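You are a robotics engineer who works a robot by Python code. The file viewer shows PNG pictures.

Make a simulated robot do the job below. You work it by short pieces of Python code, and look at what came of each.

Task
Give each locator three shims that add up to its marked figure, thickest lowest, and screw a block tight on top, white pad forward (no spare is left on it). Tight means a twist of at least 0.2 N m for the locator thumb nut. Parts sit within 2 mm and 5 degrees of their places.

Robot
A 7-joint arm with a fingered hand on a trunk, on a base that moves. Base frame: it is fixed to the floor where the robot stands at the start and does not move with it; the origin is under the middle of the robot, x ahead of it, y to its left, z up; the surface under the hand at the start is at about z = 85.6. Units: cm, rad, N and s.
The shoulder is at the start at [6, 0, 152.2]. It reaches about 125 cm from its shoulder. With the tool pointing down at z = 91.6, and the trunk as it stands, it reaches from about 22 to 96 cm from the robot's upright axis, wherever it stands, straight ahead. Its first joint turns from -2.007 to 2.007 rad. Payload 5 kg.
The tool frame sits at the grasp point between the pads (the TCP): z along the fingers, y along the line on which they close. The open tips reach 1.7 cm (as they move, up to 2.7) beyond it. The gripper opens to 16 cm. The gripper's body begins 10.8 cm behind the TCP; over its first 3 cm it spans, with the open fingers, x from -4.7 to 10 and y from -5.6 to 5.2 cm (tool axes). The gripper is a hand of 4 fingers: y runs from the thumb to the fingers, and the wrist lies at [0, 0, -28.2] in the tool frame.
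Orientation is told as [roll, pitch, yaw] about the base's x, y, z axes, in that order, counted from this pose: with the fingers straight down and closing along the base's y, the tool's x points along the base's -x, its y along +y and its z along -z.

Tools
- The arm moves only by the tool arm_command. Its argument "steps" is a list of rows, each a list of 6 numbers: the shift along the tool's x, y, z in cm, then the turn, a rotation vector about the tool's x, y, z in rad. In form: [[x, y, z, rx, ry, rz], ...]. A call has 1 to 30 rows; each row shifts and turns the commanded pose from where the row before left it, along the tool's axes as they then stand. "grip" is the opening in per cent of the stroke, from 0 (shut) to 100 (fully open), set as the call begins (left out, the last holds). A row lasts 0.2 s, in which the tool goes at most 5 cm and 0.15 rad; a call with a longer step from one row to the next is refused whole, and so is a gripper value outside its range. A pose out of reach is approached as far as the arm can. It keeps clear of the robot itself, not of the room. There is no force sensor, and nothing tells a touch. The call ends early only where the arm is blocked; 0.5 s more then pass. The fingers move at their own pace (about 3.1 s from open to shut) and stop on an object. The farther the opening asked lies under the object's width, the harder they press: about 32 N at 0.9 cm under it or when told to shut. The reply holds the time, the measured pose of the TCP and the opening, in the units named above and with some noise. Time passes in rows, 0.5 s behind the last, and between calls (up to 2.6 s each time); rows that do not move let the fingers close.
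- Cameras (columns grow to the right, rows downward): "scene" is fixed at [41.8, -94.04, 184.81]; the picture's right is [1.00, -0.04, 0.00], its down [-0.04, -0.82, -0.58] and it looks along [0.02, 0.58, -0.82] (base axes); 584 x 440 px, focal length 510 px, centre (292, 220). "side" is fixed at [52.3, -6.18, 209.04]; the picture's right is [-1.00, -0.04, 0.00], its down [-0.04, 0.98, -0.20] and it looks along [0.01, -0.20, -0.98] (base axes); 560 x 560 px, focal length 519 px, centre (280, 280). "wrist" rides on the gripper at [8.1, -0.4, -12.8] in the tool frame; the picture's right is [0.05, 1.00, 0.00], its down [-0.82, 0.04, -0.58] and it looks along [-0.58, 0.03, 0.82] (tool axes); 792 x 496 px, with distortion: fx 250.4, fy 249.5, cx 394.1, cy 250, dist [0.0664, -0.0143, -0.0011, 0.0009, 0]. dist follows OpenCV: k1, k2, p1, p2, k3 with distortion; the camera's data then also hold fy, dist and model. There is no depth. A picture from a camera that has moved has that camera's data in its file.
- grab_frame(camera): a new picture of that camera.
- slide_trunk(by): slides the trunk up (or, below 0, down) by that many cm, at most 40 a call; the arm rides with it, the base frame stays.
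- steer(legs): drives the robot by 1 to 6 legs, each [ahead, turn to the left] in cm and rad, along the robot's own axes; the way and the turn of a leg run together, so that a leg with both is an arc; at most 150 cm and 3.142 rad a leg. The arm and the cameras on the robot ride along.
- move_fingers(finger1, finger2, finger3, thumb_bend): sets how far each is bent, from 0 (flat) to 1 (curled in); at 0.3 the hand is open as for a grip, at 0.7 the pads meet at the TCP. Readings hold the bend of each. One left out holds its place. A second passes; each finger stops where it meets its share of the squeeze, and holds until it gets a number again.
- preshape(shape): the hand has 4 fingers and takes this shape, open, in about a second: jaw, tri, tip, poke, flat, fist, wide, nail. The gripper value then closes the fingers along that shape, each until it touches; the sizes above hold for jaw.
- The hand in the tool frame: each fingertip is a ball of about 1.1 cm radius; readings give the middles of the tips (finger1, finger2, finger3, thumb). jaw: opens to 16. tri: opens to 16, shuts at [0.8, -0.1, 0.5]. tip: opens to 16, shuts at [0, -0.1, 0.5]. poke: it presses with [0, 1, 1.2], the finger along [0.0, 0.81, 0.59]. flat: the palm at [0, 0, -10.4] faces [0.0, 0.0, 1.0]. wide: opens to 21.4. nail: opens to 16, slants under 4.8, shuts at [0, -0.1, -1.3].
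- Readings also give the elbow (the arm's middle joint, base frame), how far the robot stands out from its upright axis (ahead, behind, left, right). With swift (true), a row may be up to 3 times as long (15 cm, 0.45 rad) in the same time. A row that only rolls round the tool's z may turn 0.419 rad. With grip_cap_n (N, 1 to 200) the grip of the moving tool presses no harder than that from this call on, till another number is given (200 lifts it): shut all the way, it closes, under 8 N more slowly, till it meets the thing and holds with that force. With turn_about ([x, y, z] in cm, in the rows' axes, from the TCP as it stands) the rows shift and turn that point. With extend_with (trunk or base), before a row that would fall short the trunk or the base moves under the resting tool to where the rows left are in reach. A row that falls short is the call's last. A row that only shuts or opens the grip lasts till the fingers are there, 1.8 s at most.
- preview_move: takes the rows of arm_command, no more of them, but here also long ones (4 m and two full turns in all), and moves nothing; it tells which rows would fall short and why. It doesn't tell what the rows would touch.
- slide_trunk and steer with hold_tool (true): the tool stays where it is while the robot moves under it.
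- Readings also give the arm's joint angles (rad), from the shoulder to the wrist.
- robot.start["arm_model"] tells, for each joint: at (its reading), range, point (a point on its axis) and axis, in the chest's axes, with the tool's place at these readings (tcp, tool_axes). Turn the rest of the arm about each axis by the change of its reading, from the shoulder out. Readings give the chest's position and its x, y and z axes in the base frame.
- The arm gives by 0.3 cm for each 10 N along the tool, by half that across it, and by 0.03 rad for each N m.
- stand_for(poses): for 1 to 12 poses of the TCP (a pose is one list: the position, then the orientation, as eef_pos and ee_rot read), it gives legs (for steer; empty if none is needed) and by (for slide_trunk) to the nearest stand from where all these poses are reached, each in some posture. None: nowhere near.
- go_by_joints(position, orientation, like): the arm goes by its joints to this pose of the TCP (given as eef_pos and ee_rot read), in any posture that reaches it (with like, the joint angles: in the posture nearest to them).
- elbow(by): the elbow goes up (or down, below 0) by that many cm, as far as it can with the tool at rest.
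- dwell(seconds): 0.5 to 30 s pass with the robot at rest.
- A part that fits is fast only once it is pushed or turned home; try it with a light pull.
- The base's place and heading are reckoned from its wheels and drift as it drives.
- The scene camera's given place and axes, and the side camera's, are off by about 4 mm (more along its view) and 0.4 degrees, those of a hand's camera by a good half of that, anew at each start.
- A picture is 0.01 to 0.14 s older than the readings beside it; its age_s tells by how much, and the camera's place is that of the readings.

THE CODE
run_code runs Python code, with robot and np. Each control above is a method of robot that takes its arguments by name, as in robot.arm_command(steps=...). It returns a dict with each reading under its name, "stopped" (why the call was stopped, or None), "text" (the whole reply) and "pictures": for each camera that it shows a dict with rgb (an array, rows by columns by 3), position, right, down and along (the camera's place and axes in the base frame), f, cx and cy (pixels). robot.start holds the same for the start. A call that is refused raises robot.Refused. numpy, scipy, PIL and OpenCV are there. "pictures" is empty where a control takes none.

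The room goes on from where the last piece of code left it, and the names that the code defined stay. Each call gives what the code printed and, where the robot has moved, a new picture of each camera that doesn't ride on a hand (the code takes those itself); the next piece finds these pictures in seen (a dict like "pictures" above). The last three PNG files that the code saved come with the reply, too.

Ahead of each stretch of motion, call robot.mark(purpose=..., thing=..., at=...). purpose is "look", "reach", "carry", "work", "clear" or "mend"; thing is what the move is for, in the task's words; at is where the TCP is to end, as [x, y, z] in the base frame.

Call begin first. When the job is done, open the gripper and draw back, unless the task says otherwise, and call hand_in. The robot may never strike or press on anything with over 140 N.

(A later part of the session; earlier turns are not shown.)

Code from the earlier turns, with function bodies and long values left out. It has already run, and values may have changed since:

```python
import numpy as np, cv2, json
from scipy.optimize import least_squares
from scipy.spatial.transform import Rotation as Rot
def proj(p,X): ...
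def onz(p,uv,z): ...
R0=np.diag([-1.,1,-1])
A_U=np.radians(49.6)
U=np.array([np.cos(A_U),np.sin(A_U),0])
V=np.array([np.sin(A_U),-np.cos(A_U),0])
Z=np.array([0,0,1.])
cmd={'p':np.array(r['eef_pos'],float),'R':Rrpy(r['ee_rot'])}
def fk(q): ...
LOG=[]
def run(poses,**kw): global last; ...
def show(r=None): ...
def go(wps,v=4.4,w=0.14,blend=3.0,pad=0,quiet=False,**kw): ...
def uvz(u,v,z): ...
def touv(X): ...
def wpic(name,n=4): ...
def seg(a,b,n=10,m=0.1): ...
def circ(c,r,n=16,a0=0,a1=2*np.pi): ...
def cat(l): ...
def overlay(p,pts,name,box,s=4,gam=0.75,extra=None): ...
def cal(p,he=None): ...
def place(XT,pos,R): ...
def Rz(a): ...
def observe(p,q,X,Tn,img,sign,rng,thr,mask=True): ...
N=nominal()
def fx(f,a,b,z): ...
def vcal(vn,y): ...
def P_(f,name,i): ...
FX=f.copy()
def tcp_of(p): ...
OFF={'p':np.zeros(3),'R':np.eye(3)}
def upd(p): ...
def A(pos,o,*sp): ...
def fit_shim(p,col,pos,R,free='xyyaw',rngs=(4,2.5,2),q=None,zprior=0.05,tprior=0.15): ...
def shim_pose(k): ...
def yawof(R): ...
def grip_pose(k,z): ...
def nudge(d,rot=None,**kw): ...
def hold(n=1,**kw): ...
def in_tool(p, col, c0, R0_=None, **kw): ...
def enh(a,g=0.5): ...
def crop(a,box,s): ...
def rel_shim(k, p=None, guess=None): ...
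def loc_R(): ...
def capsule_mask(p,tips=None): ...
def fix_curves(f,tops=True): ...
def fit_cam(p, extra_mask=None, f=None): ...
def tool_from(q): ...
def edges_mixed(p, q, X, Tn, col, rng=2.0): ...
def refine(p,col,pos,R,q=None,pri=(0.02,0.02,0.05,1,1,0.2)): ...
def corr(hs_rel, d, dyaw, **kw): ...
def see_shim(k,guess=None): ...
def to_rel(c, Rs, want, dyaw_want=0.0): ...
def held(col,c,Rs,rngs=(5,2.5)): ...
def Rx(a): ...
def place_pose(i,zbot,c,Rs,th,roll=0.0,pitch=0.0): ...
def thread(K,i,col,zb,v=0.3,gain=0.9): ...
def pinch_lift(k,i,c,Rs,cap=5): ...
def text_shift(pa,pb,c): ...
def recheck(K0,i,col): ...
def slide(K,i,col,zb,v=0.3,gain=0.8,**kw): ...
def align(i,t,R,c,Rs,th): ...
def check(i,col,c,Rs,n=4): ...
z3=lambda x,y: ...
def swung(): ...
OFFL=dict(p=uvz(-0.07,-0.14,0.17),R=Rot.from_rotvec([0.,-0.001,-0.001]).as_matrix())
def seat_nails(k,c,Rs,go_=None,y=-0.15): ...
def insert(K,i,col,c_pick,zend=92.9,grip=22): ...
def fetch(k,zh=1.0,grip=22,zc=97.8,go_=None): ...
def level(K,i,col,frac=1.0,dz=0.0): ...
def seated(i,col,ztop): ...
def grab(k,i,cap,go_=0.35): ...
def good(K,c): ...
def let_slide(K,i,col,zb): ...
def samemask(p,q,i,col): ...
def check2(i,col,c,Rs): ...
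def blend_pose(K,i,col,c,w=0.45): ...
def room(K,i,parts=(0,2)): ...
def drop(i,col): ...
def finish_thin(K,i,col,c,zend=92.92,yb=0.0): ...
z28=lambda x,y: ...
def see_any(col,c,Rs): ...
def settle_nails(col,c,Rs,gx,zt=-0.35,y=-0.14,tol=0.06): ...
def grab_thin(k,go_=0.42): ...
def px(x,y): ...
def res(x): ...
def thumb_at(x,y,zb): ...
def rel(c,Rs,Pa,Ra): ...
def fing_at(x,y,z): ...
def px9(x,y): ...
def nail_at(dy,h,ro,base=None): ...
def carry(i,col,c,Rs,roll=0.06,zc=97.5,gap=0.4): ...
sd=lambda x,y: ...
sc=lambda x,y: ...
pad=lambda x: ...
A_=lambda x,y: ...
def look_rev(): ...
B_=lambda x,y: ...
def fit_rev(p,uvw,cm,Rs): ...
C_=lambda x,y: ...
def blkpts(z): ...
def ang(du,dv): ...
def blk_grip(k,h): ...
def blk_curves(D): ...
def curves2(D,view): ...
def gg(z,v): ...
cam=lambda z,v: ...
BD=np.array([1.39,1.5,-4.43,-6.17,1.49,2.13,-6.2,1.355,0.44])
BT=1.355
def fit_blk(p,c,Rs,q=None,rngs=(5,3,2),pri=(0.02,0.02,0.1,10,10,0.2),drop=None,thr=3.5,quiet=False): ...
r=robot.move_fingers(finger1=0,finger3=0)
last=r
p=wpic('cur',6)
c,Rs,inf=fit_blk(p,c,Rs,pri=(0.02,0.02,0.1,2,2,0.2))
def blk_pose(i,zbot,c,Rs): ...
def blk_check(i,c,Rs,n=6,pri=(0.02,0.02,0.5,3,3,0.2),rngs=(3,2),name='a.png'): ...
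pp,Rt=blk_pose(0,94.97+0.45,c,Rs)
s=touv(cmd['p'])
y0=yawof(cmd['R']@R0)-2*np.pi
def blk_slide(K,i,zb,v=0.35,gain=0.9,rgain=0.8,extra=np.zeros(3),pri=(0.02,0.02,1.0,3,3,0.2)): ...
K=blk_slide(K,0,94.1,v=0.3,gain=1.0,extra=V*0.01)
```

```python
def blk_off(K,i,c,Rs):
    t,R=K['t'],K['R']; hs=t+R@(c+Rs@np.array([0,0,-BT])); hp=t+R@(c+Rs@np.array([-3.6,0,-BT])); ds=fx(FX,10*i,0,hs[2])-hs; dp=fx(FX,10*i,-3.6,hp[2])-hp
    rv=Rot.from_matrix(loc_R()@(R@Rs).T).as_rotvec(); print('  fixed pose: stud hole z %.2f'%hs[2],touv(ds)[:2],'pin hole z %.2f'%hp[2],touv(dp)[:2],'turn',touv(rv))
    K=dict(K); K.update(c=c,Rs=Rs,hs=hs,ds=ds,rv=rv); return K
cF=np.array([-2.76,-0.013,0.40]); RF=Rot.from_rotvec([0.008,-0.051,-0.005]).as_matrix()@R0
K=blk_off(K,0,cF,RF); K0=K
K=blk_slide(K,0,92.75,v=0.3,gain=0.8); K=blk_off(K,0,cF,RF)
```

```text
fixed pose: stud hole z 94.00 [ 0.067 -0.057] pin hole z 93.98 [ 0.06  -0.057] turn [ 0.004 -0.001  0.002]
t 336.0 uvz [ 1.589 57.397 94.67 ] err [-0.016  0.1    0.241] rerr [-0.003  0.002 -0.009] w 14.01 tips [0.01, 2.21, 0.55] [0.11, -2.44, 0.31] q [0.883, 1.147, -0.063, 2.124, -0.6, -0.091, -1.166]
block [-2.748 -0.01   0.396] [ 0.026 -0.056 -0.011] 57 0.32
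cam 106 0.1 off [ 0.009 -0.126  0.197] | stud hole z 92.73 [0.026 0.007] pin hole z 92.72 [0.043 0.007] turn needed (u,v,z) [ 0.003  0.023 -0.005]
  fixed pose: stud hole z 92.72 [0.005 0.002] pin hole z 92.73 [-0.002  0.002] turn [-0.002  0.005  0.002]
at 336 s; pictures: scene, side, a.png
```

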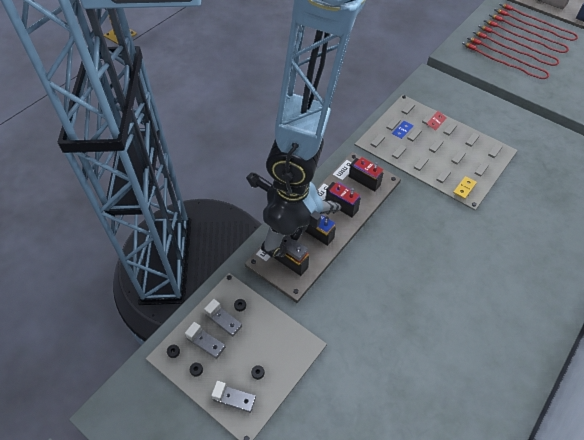

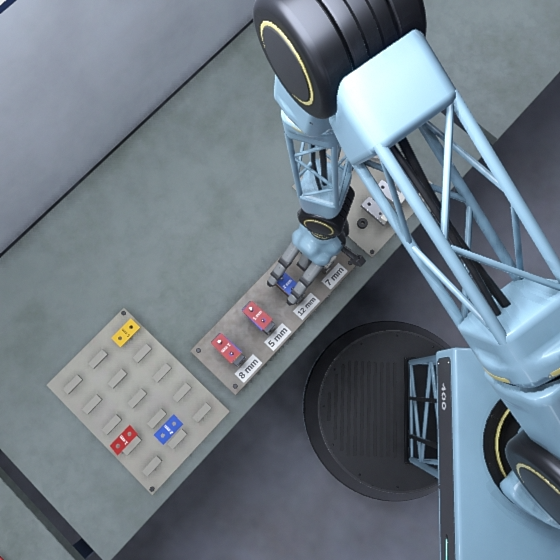

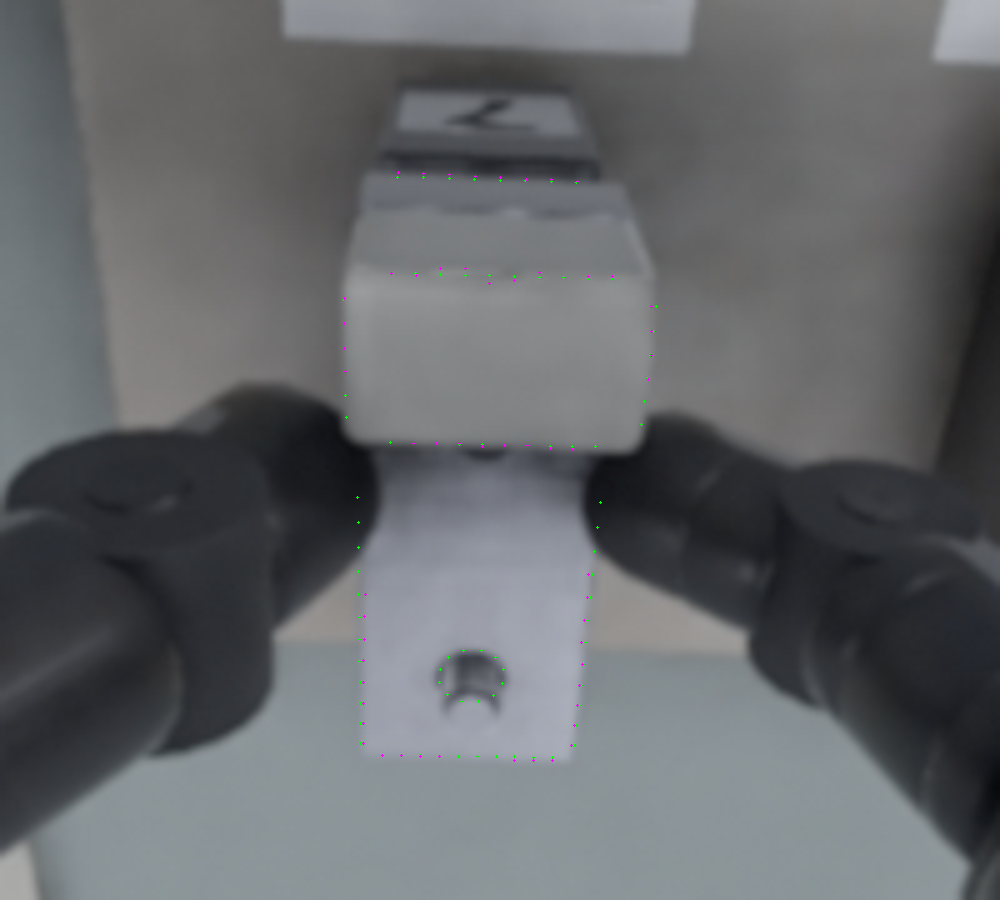

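```python
K=blk_slide(K,0,92.14,v=0.25,gain=0.8,rgain=0.5); K=blk_off(K,0,cF,RF)
robot.mark(purpose='clear',thing='block',at=[*fx(FX,0,-2.7,98.5).round(1)])
def mf(**kw):
    global last
    r=robot.move_fingers(**kw); last=r; LOG.append({k:v for k,v in r.items() if k!='pictures'}); show(r); return r
mf(finger2=0.595,thumb_bend=0.595)
K=blk_check(0,cF,RF,name='b.png',pri=(0.02,0.02,1.0,10,3,0.2))
```

```text
t 337.0 uvz [ 1.522 57.349 94.11 ] err [-0.093  0.082  0.268] rerr [ 0.005  0.006 -0.001] w 14.02 tips [0.01, 2.21, 0.55] [0.11, -2.44, 0.31] q [0.894, 1.155, -0.056, 2.115, -0.609, -0.084, -1.171]
block [-2.748 -0.033  0.296] [ 0.013 -0.084 -0.004] 57 0.29
cam 105 0.1 off [ 0.065 -0.13   0.281] | stud hole z 92.31 [-0.054 -0.023] pin hole z 92.22 [-0.037 -0.024] turn needed (u,v,z) [ 0.026  0.003 -0.005]
  fixed pose: stud hole z 92.21 [-0.081  0.016] pin hole z 92.23 [-0.059  0.016] turn [-0.007 -0.001 -0.006]
t 338.0 uvz [ 1.704 57.115 94.1  ] err [-0.153  0.372  0.258] rerr [ 0.007  0.005 -0.001] w 14.95 tips [-0.02, 3.12, 0.57] [-0.02, -3.56, 0.42] q [0.894, 1.155, -0.056, 2.117, -0.609, -0.086, -1.171]
block [-2.948 -0.1    0.533] [ 0.036 -0.057 -0.005] 69 0.32
cam 106 0.1 off [ 0.095 -0.258  0.289] | stud hole z 92.06 [ 0.009 -0.039] pin hole z 92.08 [ 0.035 -0.039] turn needed (u,v,z) [-0.004  0.025 -0.007]
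at 338 s; pictures: scene, side, a.png, b.png
```

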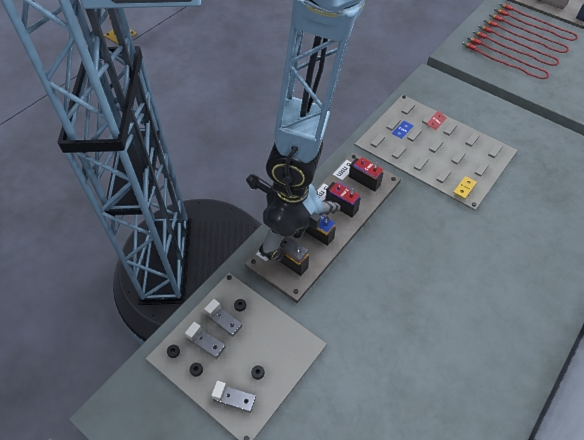

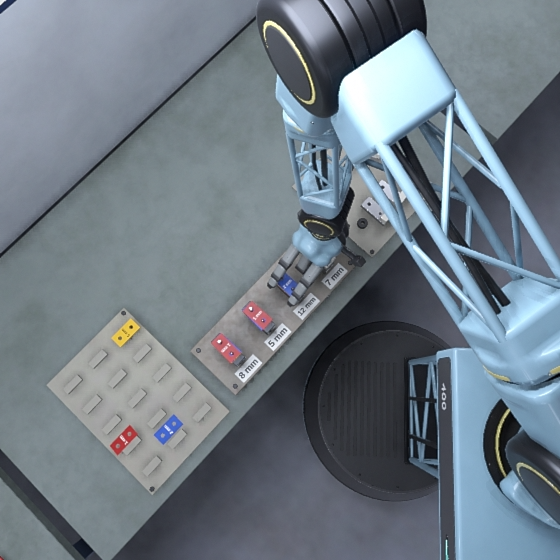

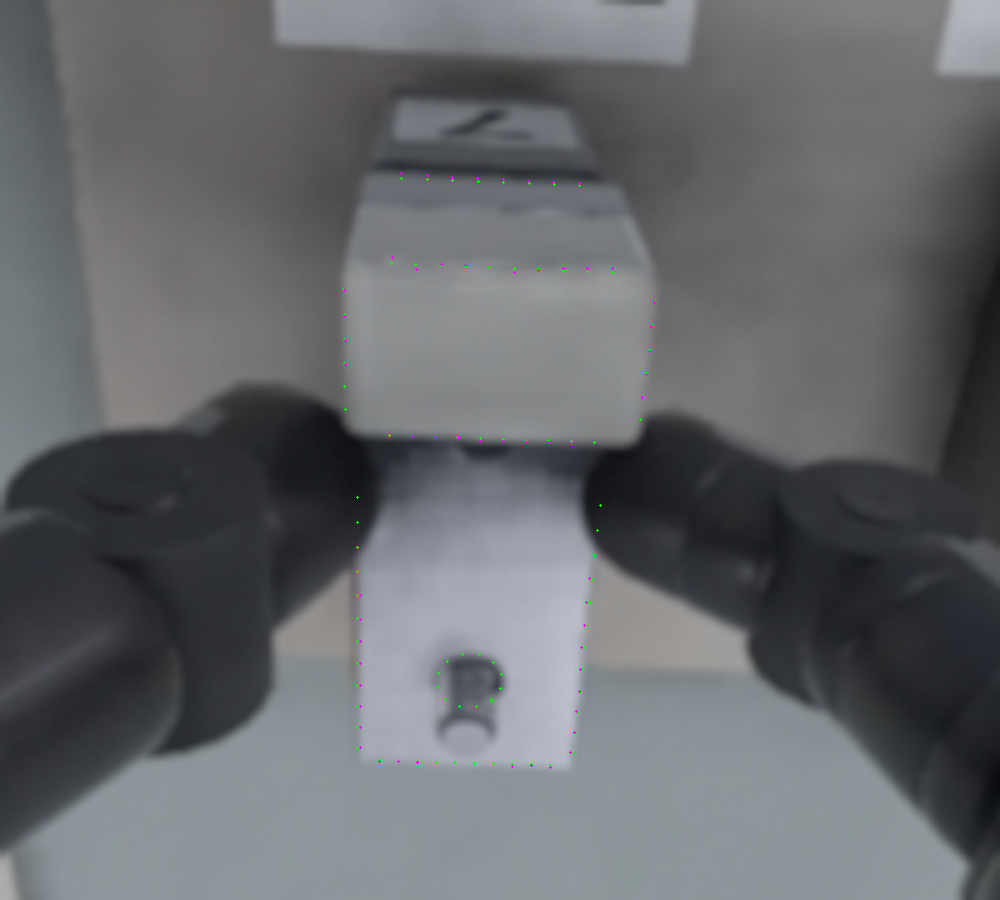

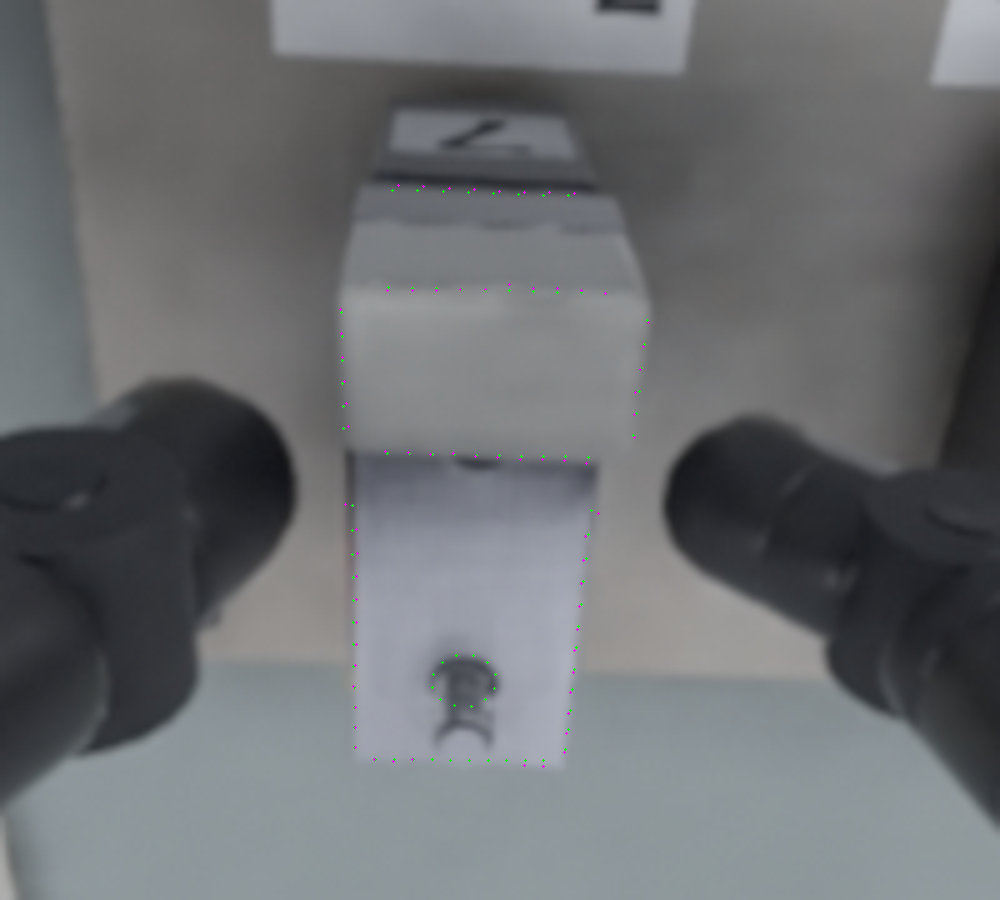

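```python
print([l for l in last['text'].split('\n') if 'turn about' in l]); print([(j['range']) for j in robot.start['arm_model']['joints']] if 'joints' in robot.start['arm_model'] else robot.start['arm_model'])
NUT={'A':uvz(-13.2,55.8,86.8),'B':uvz(-22.15,68.07,86.8),'C':uvz(-29.15,58.06,86.8),'D':uvz(-30.1,51.4,86.8)}
g=NUT['A']+Z*3.2; s=touv(cmd['p']); OFF.update(OFFL)
robot.mark(purpose='reach',thing='thumb nut',at=[*(g-Z*2.6).round(1)])
go([(uvz(s[0],s[1],98.2),cmd['R'],2.0)],quiet=True)
go([A(uvz(-7,56.5,98.0),0.2),A(g+Z*2.5,A_U),A(g,A_U,1.3)],blend=3,grip=22.5,grip_cap_n=200,pad=1); print(last['shape'],last['fingertips'])
p=wpic('nutA',8); overlay(p,None,'a.png',(300,110,520,310),5,0.6)
```

```text
[]
{'at': [1.58354, 0.7367, 0.44366, 2.09649, -0.70878, 0.4592, -2.16089], 'range': [[-1.95477, 1.95477], [-0.31416, 2.70526], [-2.56563, 2.56563], [0.03491, 2.56563], [-2.86234, 2.86234], [-2.00713, 2.00713], [-3.00197, 3.00197]], 'point': [[6.0, 0.03, -9.99], [6.0, 0.03, 0.01], [5.87, -10.03, 11.1], [7.39, -36.41, 34.37], [13.7, -44.02, 22.6], [25.24, -51.74, -5.49], [25.24, -51.74, -12.49]], 'axis': [[0.0, -0.0002, -1.0], [0.9999, -0.0127, 0.0], [-0.0086, -0.6716, 0.7408], [0.9071, 0.3065, 0.2884], [0.3682, -0.2464, -0.8965], [0.5561, 0.8311, 0.0], [-0.0002, 0.0001, -1.0]], 'slides': [False, False, False, False, False, False, False], 'tcp': [25.23, -51.74, -33.66], 'tool_axes': [[-1.0, -0.0004, 0.0002], [-0.0004, 1.0, 0.0001], [-0.0002, 0.0001, -1.0]]}
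t 342.8 uvz [-13.122  55.525  89.93 ] err [-0.163  0.294  0.11 ] rerr [ 0.005  0.002 -0.007] w 3.57 tips [0.01, 2.82, 0.57] [0.04, -3.11, 0.34] q [0.866, 1.314, -0.401, 2.0, -1.223, -0.412, -2.21]
tip [[2.98, 12.56, -1.39], [0.01, 2.82, 0.57], [-2.95, 12.33, -1.3], [0.04, -3.11, 0.34]]
at 343 s; pictures: scene, side, a.png
```

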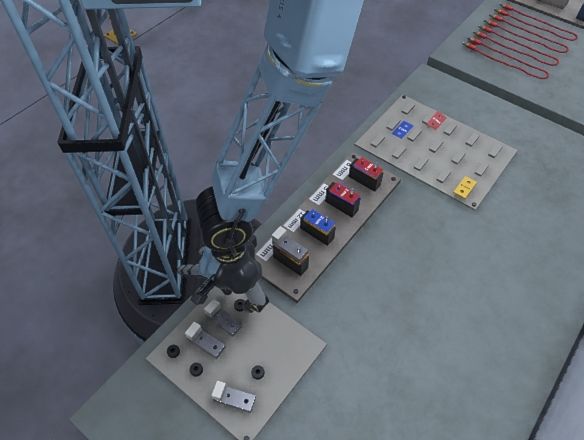

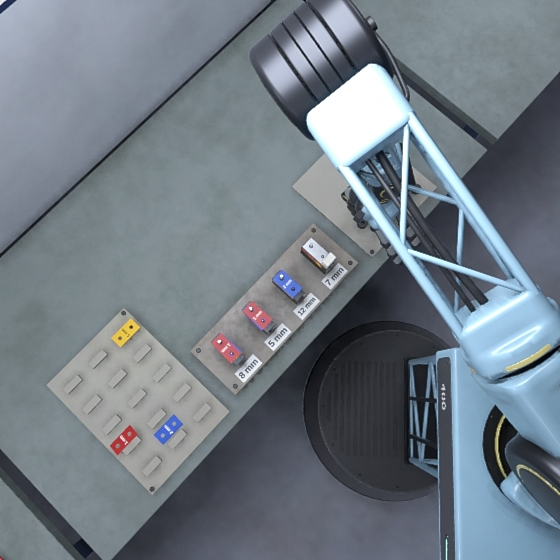

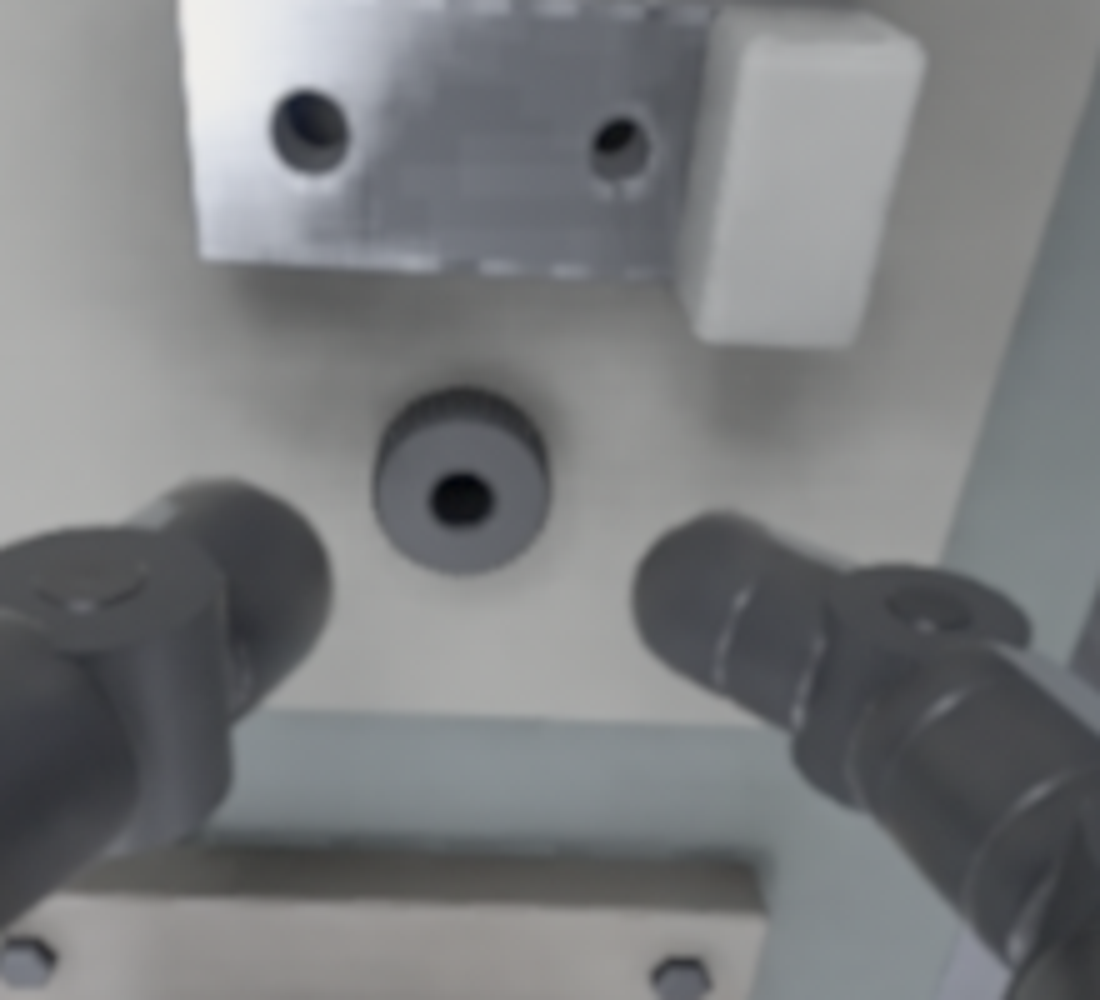

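```python
capsule_mask(p); q=cal(N); img=(p['rgb']@np.array([.299,.587,.114]))[...,None]
# block 1 from the side
def side_curves():
    xr,w,p0,p1,pw,ph,xf,T,hr=BD; c=[(p0,-pw,ph),(p0,pw,ph),(p1,pw,ph),(p1,-pw,ph)]
    return cat([seg((xr,-w,0),(xr,w,0),10),seg((xr,w,0),(-4,w,0),10),seg((xr,-w,0),(-4,-w,0),10),circ((0,0,0),hr,14),circ((-3.6,0,0),0.356,14)]+[seg(c[i],c[(i+1)%4],8,0.15) for i in range(4)])
hh=onz(q,np.array([[300+310/5,110+132/5],[300+620/5,110+150/5]]),3.0); print(hh,np.linalg.norm(hh[0]-hh[1]))
z=np.r_[hh[0],np.arctan2(*(hh[0]-hh[1])[[1,0]])]; XT=side_curves()
gg=lambda z:place(XT,z[:3],Rz(z[3])@np.diag([1,-1,-1.]))
for rng in(3,2,2):
    e,n,ok=observe(p,q,*gg(z),img,0,rng,4); s=least_squares(lambda z:((proj(q,gg(z)[0])-e)*n).sum(1)[ok],z,loss='soft_l1',f_scale=0.3); z=s.x
print(z,ok.sum(),np.abs(s.fun).mean()); zb1=z.copy(); ztray=z[2]+BT; uvb=proj(q,gg(z)[0])
def nut_curves(r,h,hr):
    return cat([circ((0,0,0),r,18,np.pi*0.55,np.pi*1.45),circ((0,0,0),hr,14),circ((0,0,h),r,16,-np.pi*0.42,np.pi*0.42),circ((0,0,0),r,10,-np.pi*0.35,np.pi*0.35)])
z=np.r_[onz(q,np.array([[300+462/5,110+500/5]]),ztray-1.1)[0,:2],1.2,1.1,0.42]
gg=lambda z:place(nut_curves(*z[2:]),np.r_[z[:2],ztray-z[3]],np.eye(3))
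for rng in(3,2,2):
    e,n,ok=observe(p,q,*gg(z),img,0,rng,3); s=least_squares(lambda z:((proj(q,gg(z)[0])-e)*n).sum(1)[ok],z,loss='soft_l1',f_scale=0.3); z=s.x
print(z,ztray,ok.sum(),np.abs(s.fun).mean())
overlay(p,np.vstack([uvb,proj(q,gg(z)[0])]),'a.png',(325,100,495,240),7,0.6,extra=e[ok])
```

```text
[[ 4.661 -2.243  3.   ]
 [ 4.643  1.366  3.   ]] 3.609141276539294
[ 4.646 -2.238  3.033 -1.567] 89 0.2805425762168837
[-0.022 -0.275  1.214  1.239  0.455] 4.388063147309248 56 0.1980584747572016
at 343 s; pictures: a.png
```

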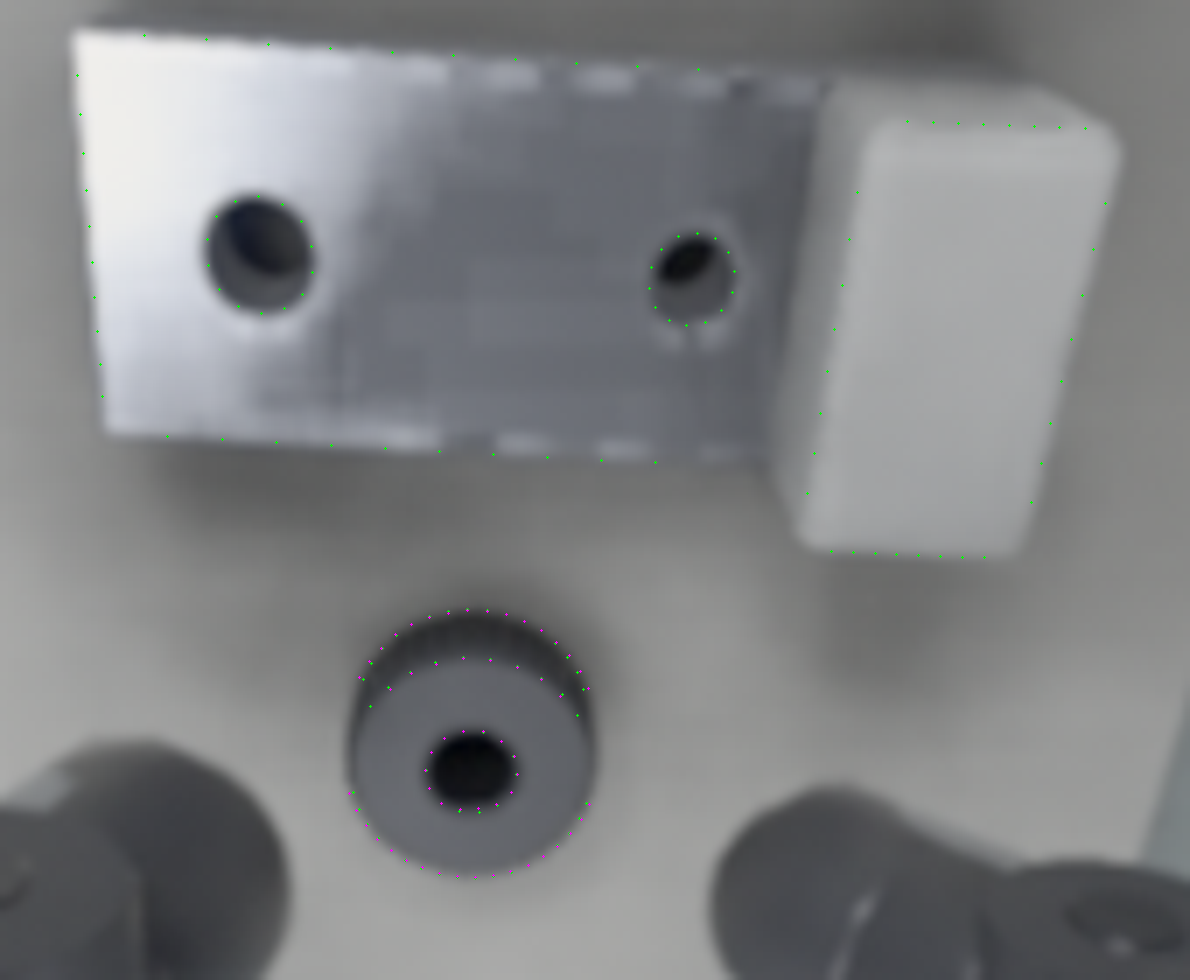

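```python
NR,NH,NHR=1.2,1.2,0.44
tt,RR=cmd['p'],cmd['R']; BLc={1:(tt+RR@zb1[:3],None)}; print(touv(BLc[1][0]))
def fit_nut(p,c,Rn=np.eye(3),q=None,rngs=(4,2.5,2),pri=(0.02,0.02,2,100,100),thr=3,parts=None,quiet=False):
    q=q or cal(N); img=(p['rgb']@np.array([.299,.587,.114]))[...,None]; z=np.zeros(5); XT=nut_curves(1.21,NH,0.45)
    g=lambda z:place(XT,c+z[:3],Rot.from_rotvec(np.r_[z[3:5],0]).as_matrix()@Rn)
    for rng in rngs:
        e,n,ok=observe(p,q,*g(z),img,0,rng,thr)
        if rng>2.6: ok[48:]=False
        if parts is not None: ok&=parts
        def f(z):
            r=((proj(q,g(z)[0])-e)*n).sum(1)[ok]; return np.r_[np.sign(r)*0.25*np.sqrt(2*(np.sqrt(1+(r/0.25)**2)-1)),z*pri]
        s=least_squares(f,z); z=s.x
    c,Rn=c+z[:3],Rot.from_rotvec(np.r_[z[3:5],0]).as_matrix()@Rn; inf=dict(n=int(ok.sum()),res=float(np.abs(s.fun[:-5]).mean()),uv=proj(q,g(z)[0]),e=e[ok])
    if not quiet: print('nut',c.round(3),Rot.from_matrix(Rn).as_rotvec().round(3),inf['n'],round(inf['res'],2))
    return c,Rn,inf
cn=np.r_[z[:2],ztray-NH]; pp=cmd['p']+cmd['R']@(cn-np.array([0,0,0.64]))
go([(pp+Z*0.8,cmd['R'],1.0),(pp,cmd['R'],0.4)],blend=0.3,pad=1,grip_cap_n=12)
p=wpic('cur',6); capsule_mask(p); cn,Rn,inf=fit_nut(p,np.array([0,0,0.64]),pri=(0.02,0.02,0.5,100,100)); print(tcp_of(p)[0]-cmd['p'])
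overlay(p,inf['uv'],'a.png',(330,170,470,280),8,0.6,extra=inf['e'])
```

```text
[-17.886  58.08   86.788]
t 344.3 uvz [-13.153  55.906  87.62 ] err [-0.115  0.185  0.348] rerr [ 0.003  0.003 -0.007] w 3.57 tips [0.01, 2.82, 0.57] [0.04, -3.11, 0.34] q [0.869, 1.363, -0.389, 1.957, -1.197, -0.408, -2.217]
nut [0.057 0.073 0.714] [-0.     0.001  0.   ] 57 0.22
[-0.012  0.221  0.373]
at 344 s; pictures: scene, side, a.png
```

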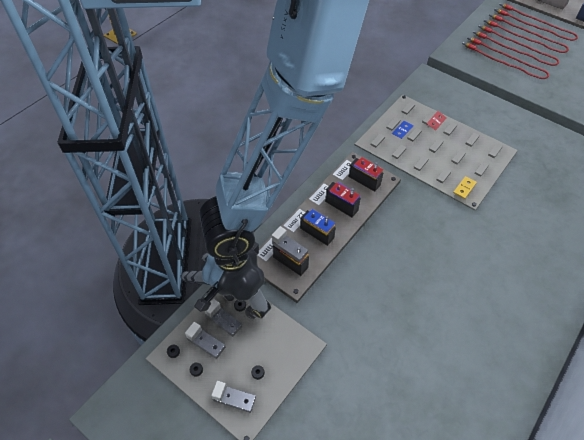

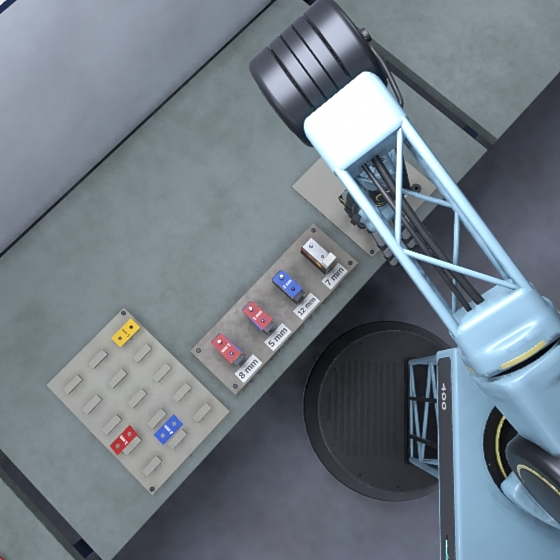

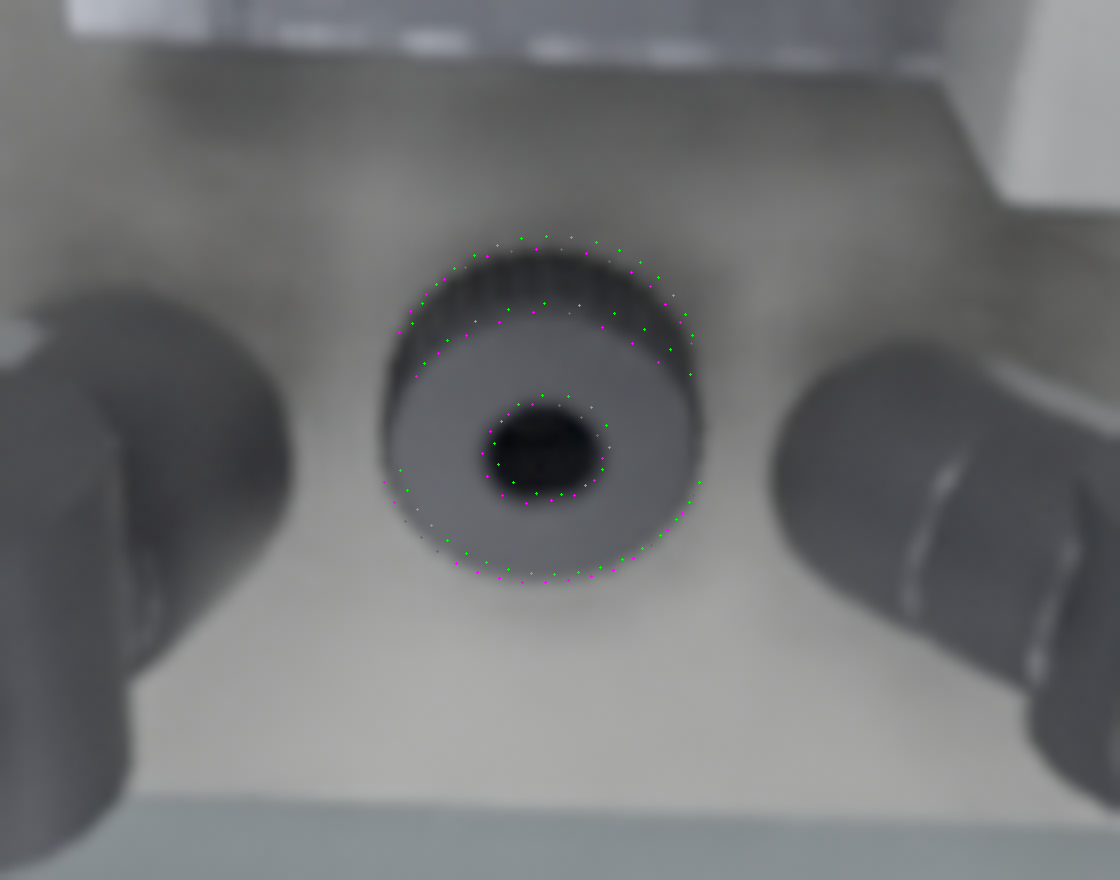

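```python
def fit_nut(p,c,Rn=np.eye(3),q=None,rngs=(4,2.5,2),pri=(0.02,0.02,2,100,100),thr=3,parts=None,quiet=False):
    q=q or cal(N); img=(p['rgb']@np.array([.299,.587,.114]))[...,None]; z=np.zeros(5); XT=nut_curves(1.21,NH,0.45)
    g=lambda z:place(XT,c+z[:3],Rot.from_rotvec(np.r_[z[3:5],0]).as_matrix()@Rn)
    for rng in rngs:
        e,n,ok=observe(p,q,*g(z),img,0,rng,thr)
        if rng>2.6: ok[48:]=False
        if parts is not None: ok&=parts
        def f(z):
            r=((proj(q,g(z)[0])-e)*n).sum(1)[ok]; return np.r_[np.sign(r)*0.25*np.sqrt(2*(np.sqrt(1+(r/0.25)**2)-1)),z*pri]
        s=least_squares(f,z); z=s.x
    inf=dict(n=int(ok.sum()),res=float(np.abs(s.fun[:-5]).mean()),uv=proj(q,g(z)[0]),e=e[ok]); c2,R2=c+z[:3],Rot.from_rotvec(np.r_[z[3:5],0]).as_matrix()@Rn
    if not quiet: print('nut',c2.round(3),Rot.from_matrix(R2).as_rotvec().round(3),inf['n'],round(inf['res'],2))
    return c2,R2,inf
r=mf(finger1=0,finger3=0,finger2=0.68,thumb_bend=0.68); print(r['bend'],r['fingertips'])
p=wpic('cur',6); capsule_mask(p); cn,Rn,inf=fit_nut(p,np.array([0.05,0,0.7]),pri=(0.02,0.02,2,5,5))
overlay(p,inf['uv'],'a.png',(330,170,470,280),8,0.6,extra=inf['e'])
```

```text
t 345.6 uvz [-13.201  55.973  87.71 ] err [-0.095  0.105  0.438] rerr [ 0.003  0.003 -0.007] w 13.2 tips [0.01, 2.54, 0.89] [-0.01, -1.71, 0.49] q [0.869, 1.361, -0.389, 1.957, -1.201, -0.408, -2.215]
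[0.0, 0.62, 0.02, 0.68] [[2.98, 12.56, -1.39], [0.01, 2.54, 0.89], [-2.95, 12.33, -1.3], [-0.01, -1.71, 0.49]]
nut [0.022 0.444 0.834] [0.039 0.012 0.   ] 48 0.2
at 346 s; pictures: scene, side, a.png
```

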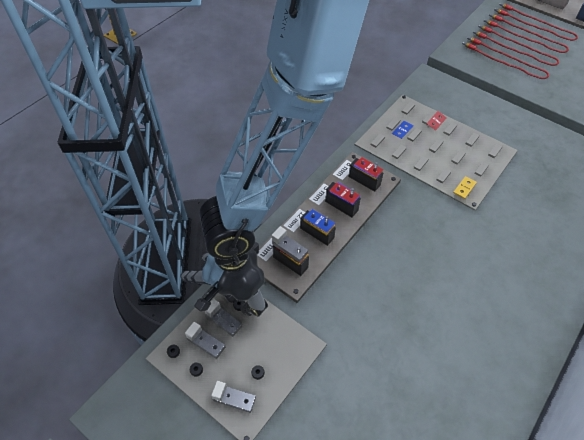

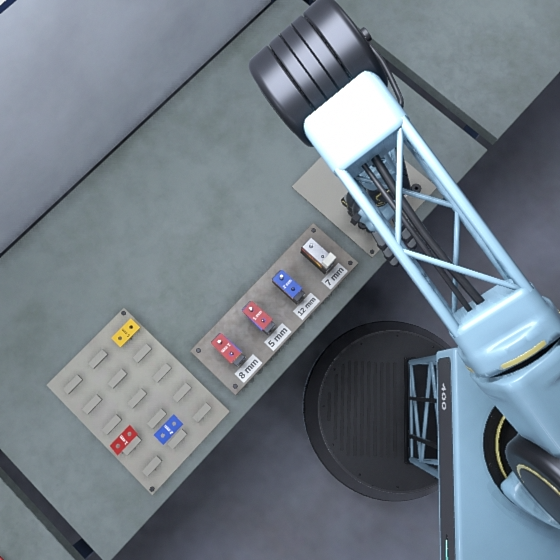

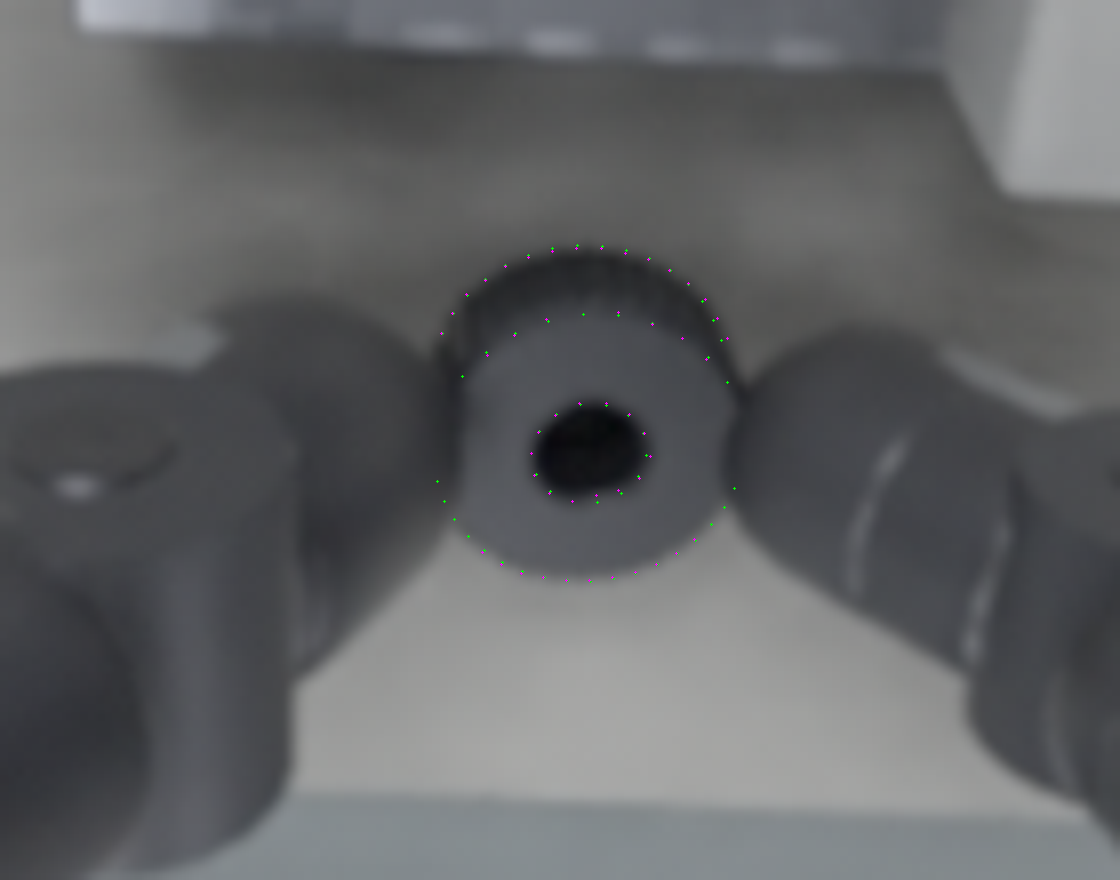

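```python
robot.mark(purpose='carry',thing='thumb nut',at=[*fx(FX,0,0,96.6).round(1)])
nudge(Z*2.2,v=0.75); print(last['fingertips'],last['bend'])
p=wpic('cur',8); capsule_mask(p); cn,Rn,inf=fit_nut(p,cn,Rn,pri=(0.02,0.02,1,1,1))
overlay(p,inf['uv'],'a.png',(330,170,470,280),8,0.6,extra=inf['e']); pN=p
```

```text
t 346.7 uvz [-13.059  56.062  89.9  ] err [0.065 0.155 0.428] rerr [ 0.003  0.003 -0.007] w 13.28 tips [-0.04, 1.72, 0.75] [-0.02, -1.8, 0.53] q [0.866, 1.319, -0.394, 1.99, -1.229, -0.405, -2.199]
[[2.98, 12.56, -1.39], [-0.04, 1.72, 0.75], [-2.95, 12.33, -1.3], [-0.02, -1.8, 0.53]] [0.0, 0.66, 0.02, 0.68]
nut [0.107 0.744 1.198] [ 0.521 -0.321  0.009] 14 0.4
at 347 s; pictures: scene, side, a.png
```

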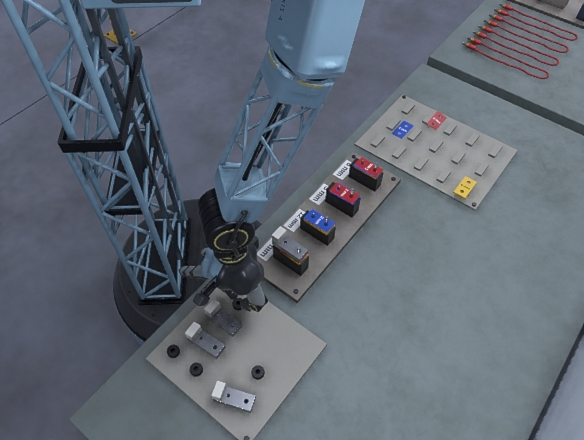

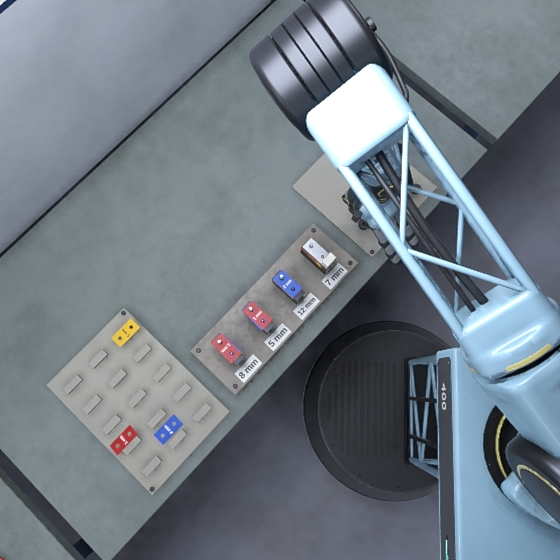

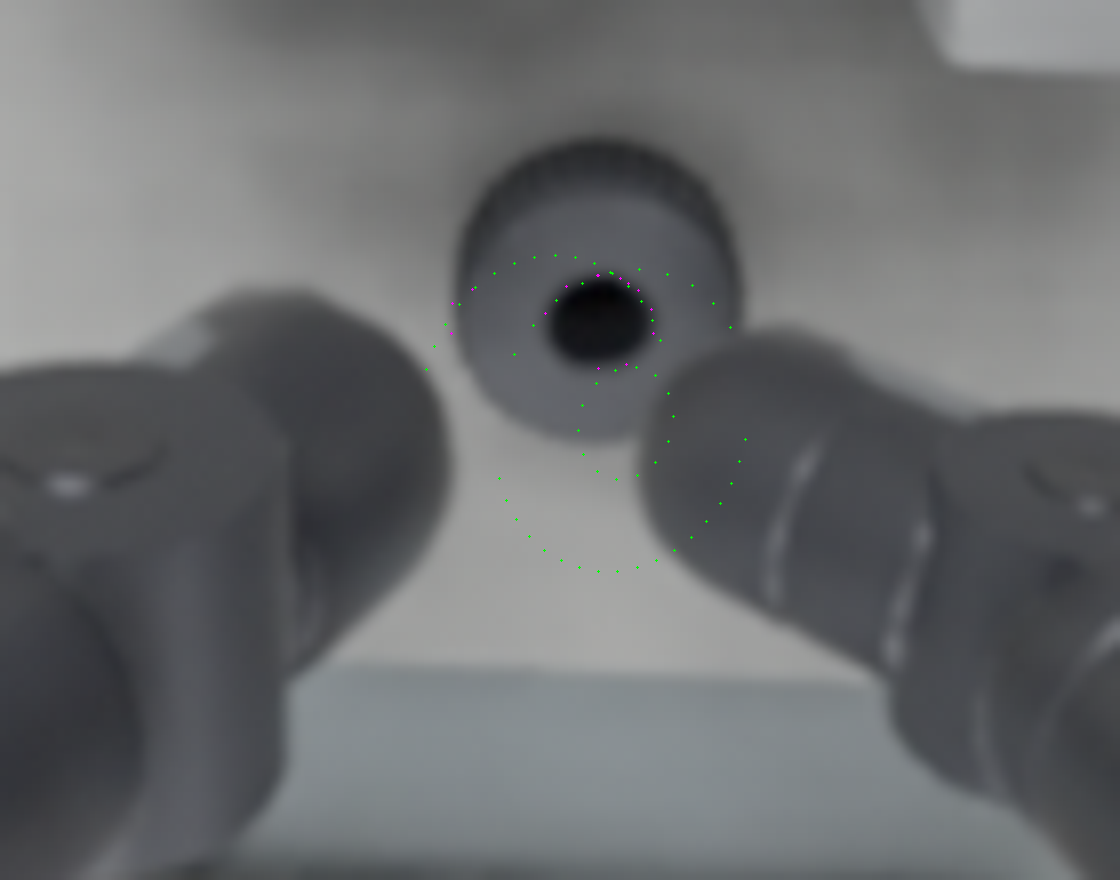

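```python
cn,Rn,inf=fit_nut(p,onz(cal(N),np.array([[330+600/8,170+322/8]]),2.95)[0],np.eye(3),pri=(0.02,0.02,3,100,100))
nutw=cmd['p']+cmd['R']@cn; print(touv(nutw))
robot.mark(purpose='mend',thing='thumb nut',at=[*(nutw-Z*1.2).round(1)])
r=robot.preshape(shape='nail'); last=r
pp=nutw+Z*0.9-cmd['R'][:,1]*0.0
go([(np.r_[pp[:2],cmd['p'][2]],cmd['R'])],grip=22,grip_cap_n=200,quiet=True)
print(last['width'],last['t'])
if last['width']>4.6: hold(1); 
go([(pp,cmd['R'],0.8)],pad=1)
p=wpic('cur',6); capsule_mask(p); cn,Rn,inf=fit_nut(p,np.array([0,0,0.9]),pri=(0.02,0.02,1,100,100))
overlay(p,inf['uv'],'a.png',(330,170,470,280),8,0.6,extra=inf['e'])
```

```text
nut [0.154 0.583 2.851] [-0.     0.001  0.   ] 47 0.18
[-13.376  55.528  86.621]
13.73 348.3
t 349.1 uvz [-13.382  55.313  89.75 ] err [-0.168  0.135  0.278] rerr [ 0.003  0.003 -0.007] w 9.18 tips [-0.03, 5.02, 0.61] [0.04, -6.29, 0.39] q [0.866, 1.323, -0.405, 1.998, -1.211, -0.419, -2.22]
t 350.5 uvz [-13.198  55.235  87.88 ] err [-0.108  0.325  0.359] rerr [ 0.005  0.002 -0.007] w 4.15 tips [0.06, 2.68, -1.25] [0.06, -3.42, -1.17] q [0.871, 1.356, -0.396, 1.972, -1.185, -0.417, -2.238]
nut [-0.068 -0.058  0.976] [-0.     0.001  0.   ] 57 0.2
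at 351 s; pictures: scene, side, a.png
```

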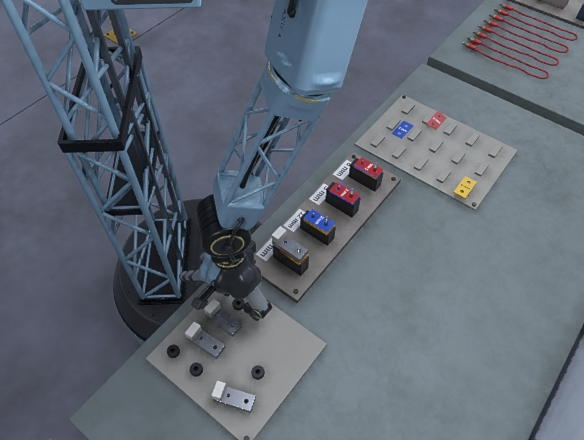

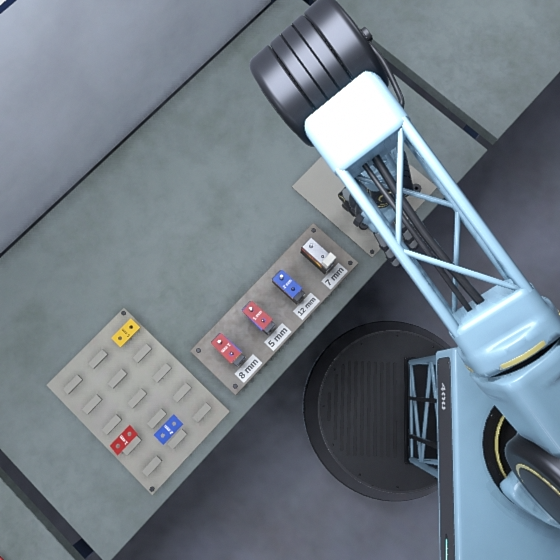

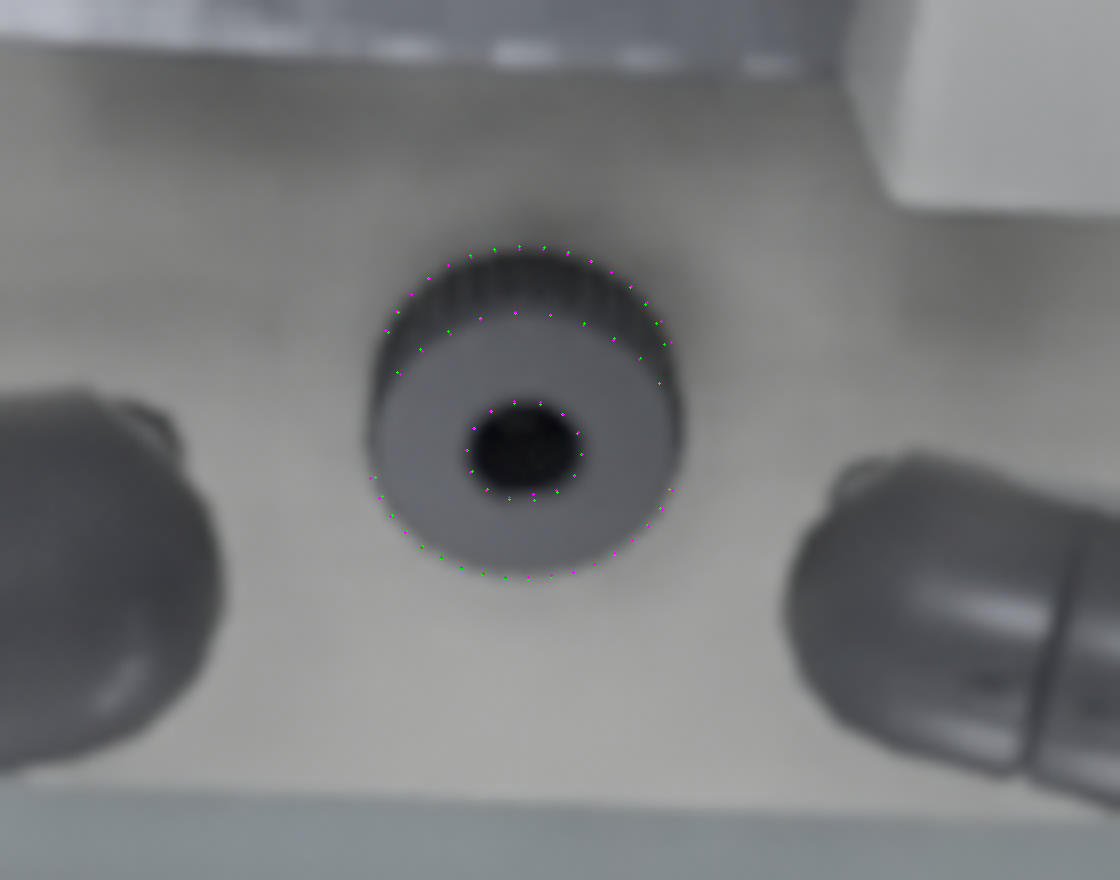

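```python
pp=cmd['p']+cmd['R']@(cn-np.array([0,-0.03,-1.25]))
go([(pp+Z*0.7,cmd['R'],0.9),(pp,cmd['R'],0.35)],blend=0.3,pad=1)
p=wpic('cur',6); capsule_mask(p); cn,Rn,inf=fit_nut(p,np.array([0,0,-1.25]),pri=(0.02,0.02,1,100,100)); print(tcp_of(p)[0]-cmd['p'])
assert np.abs(cn[:2]).max()<0.17 and abs(cn[2]+1.25)<0.13
hold(2,grip=0,grip_cap_n=8); print(last['fingertips'])
p=wpic('cur',6); capsule_mask(p); cn,Rn,inf=fit_nut(p,cn,pri=(0.02,0.02,2,5,5))
overlay(p,inf['uv'],'a.png',(330,180,470,290),8,0.6,extra=inf['e'])
```

```text
t 352.0 uvz [-13.209  55.376  85.59 ] err [-0.07   0.191  0.295] rerr [ 0.003  0.003 -0.007] w 3.47 tips [0.03, 2.76, -1.2] [0.02, -3.01, -1.32] q [0.867, 1.403, -0.393, 1.936, -1.159, -0.424, -2.243]
nut [-0.083 -0.032 -1.173] [-0.     0.002  0.   ] 57 0.25
[-0.018  0.263  0.248]
t 353.7 uvz [-13.223  55.375  85.59 ] err [-0.08   0.181  0.295] rerr [ 0.003  0.003 -0.007] w 2.09 tips [-0.02, 1.85, -1.25] [-0.01, -2.41, -1.39] q [0.867, 1.403, -0.394, 1.936, -1.159, -0.426, -2.244]
[[3.03, 10.72, -0.07], [-0.02, 1.85, -1.25], [-3.04, 10.65, -0.28], [-0.01, -2.41, -1.39]]
nut [-0.094 -0.162 -1.189] [-0.022  0.019  0.   ] 48 0.2
at 354 s; pictures: scene, side, a.png
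```

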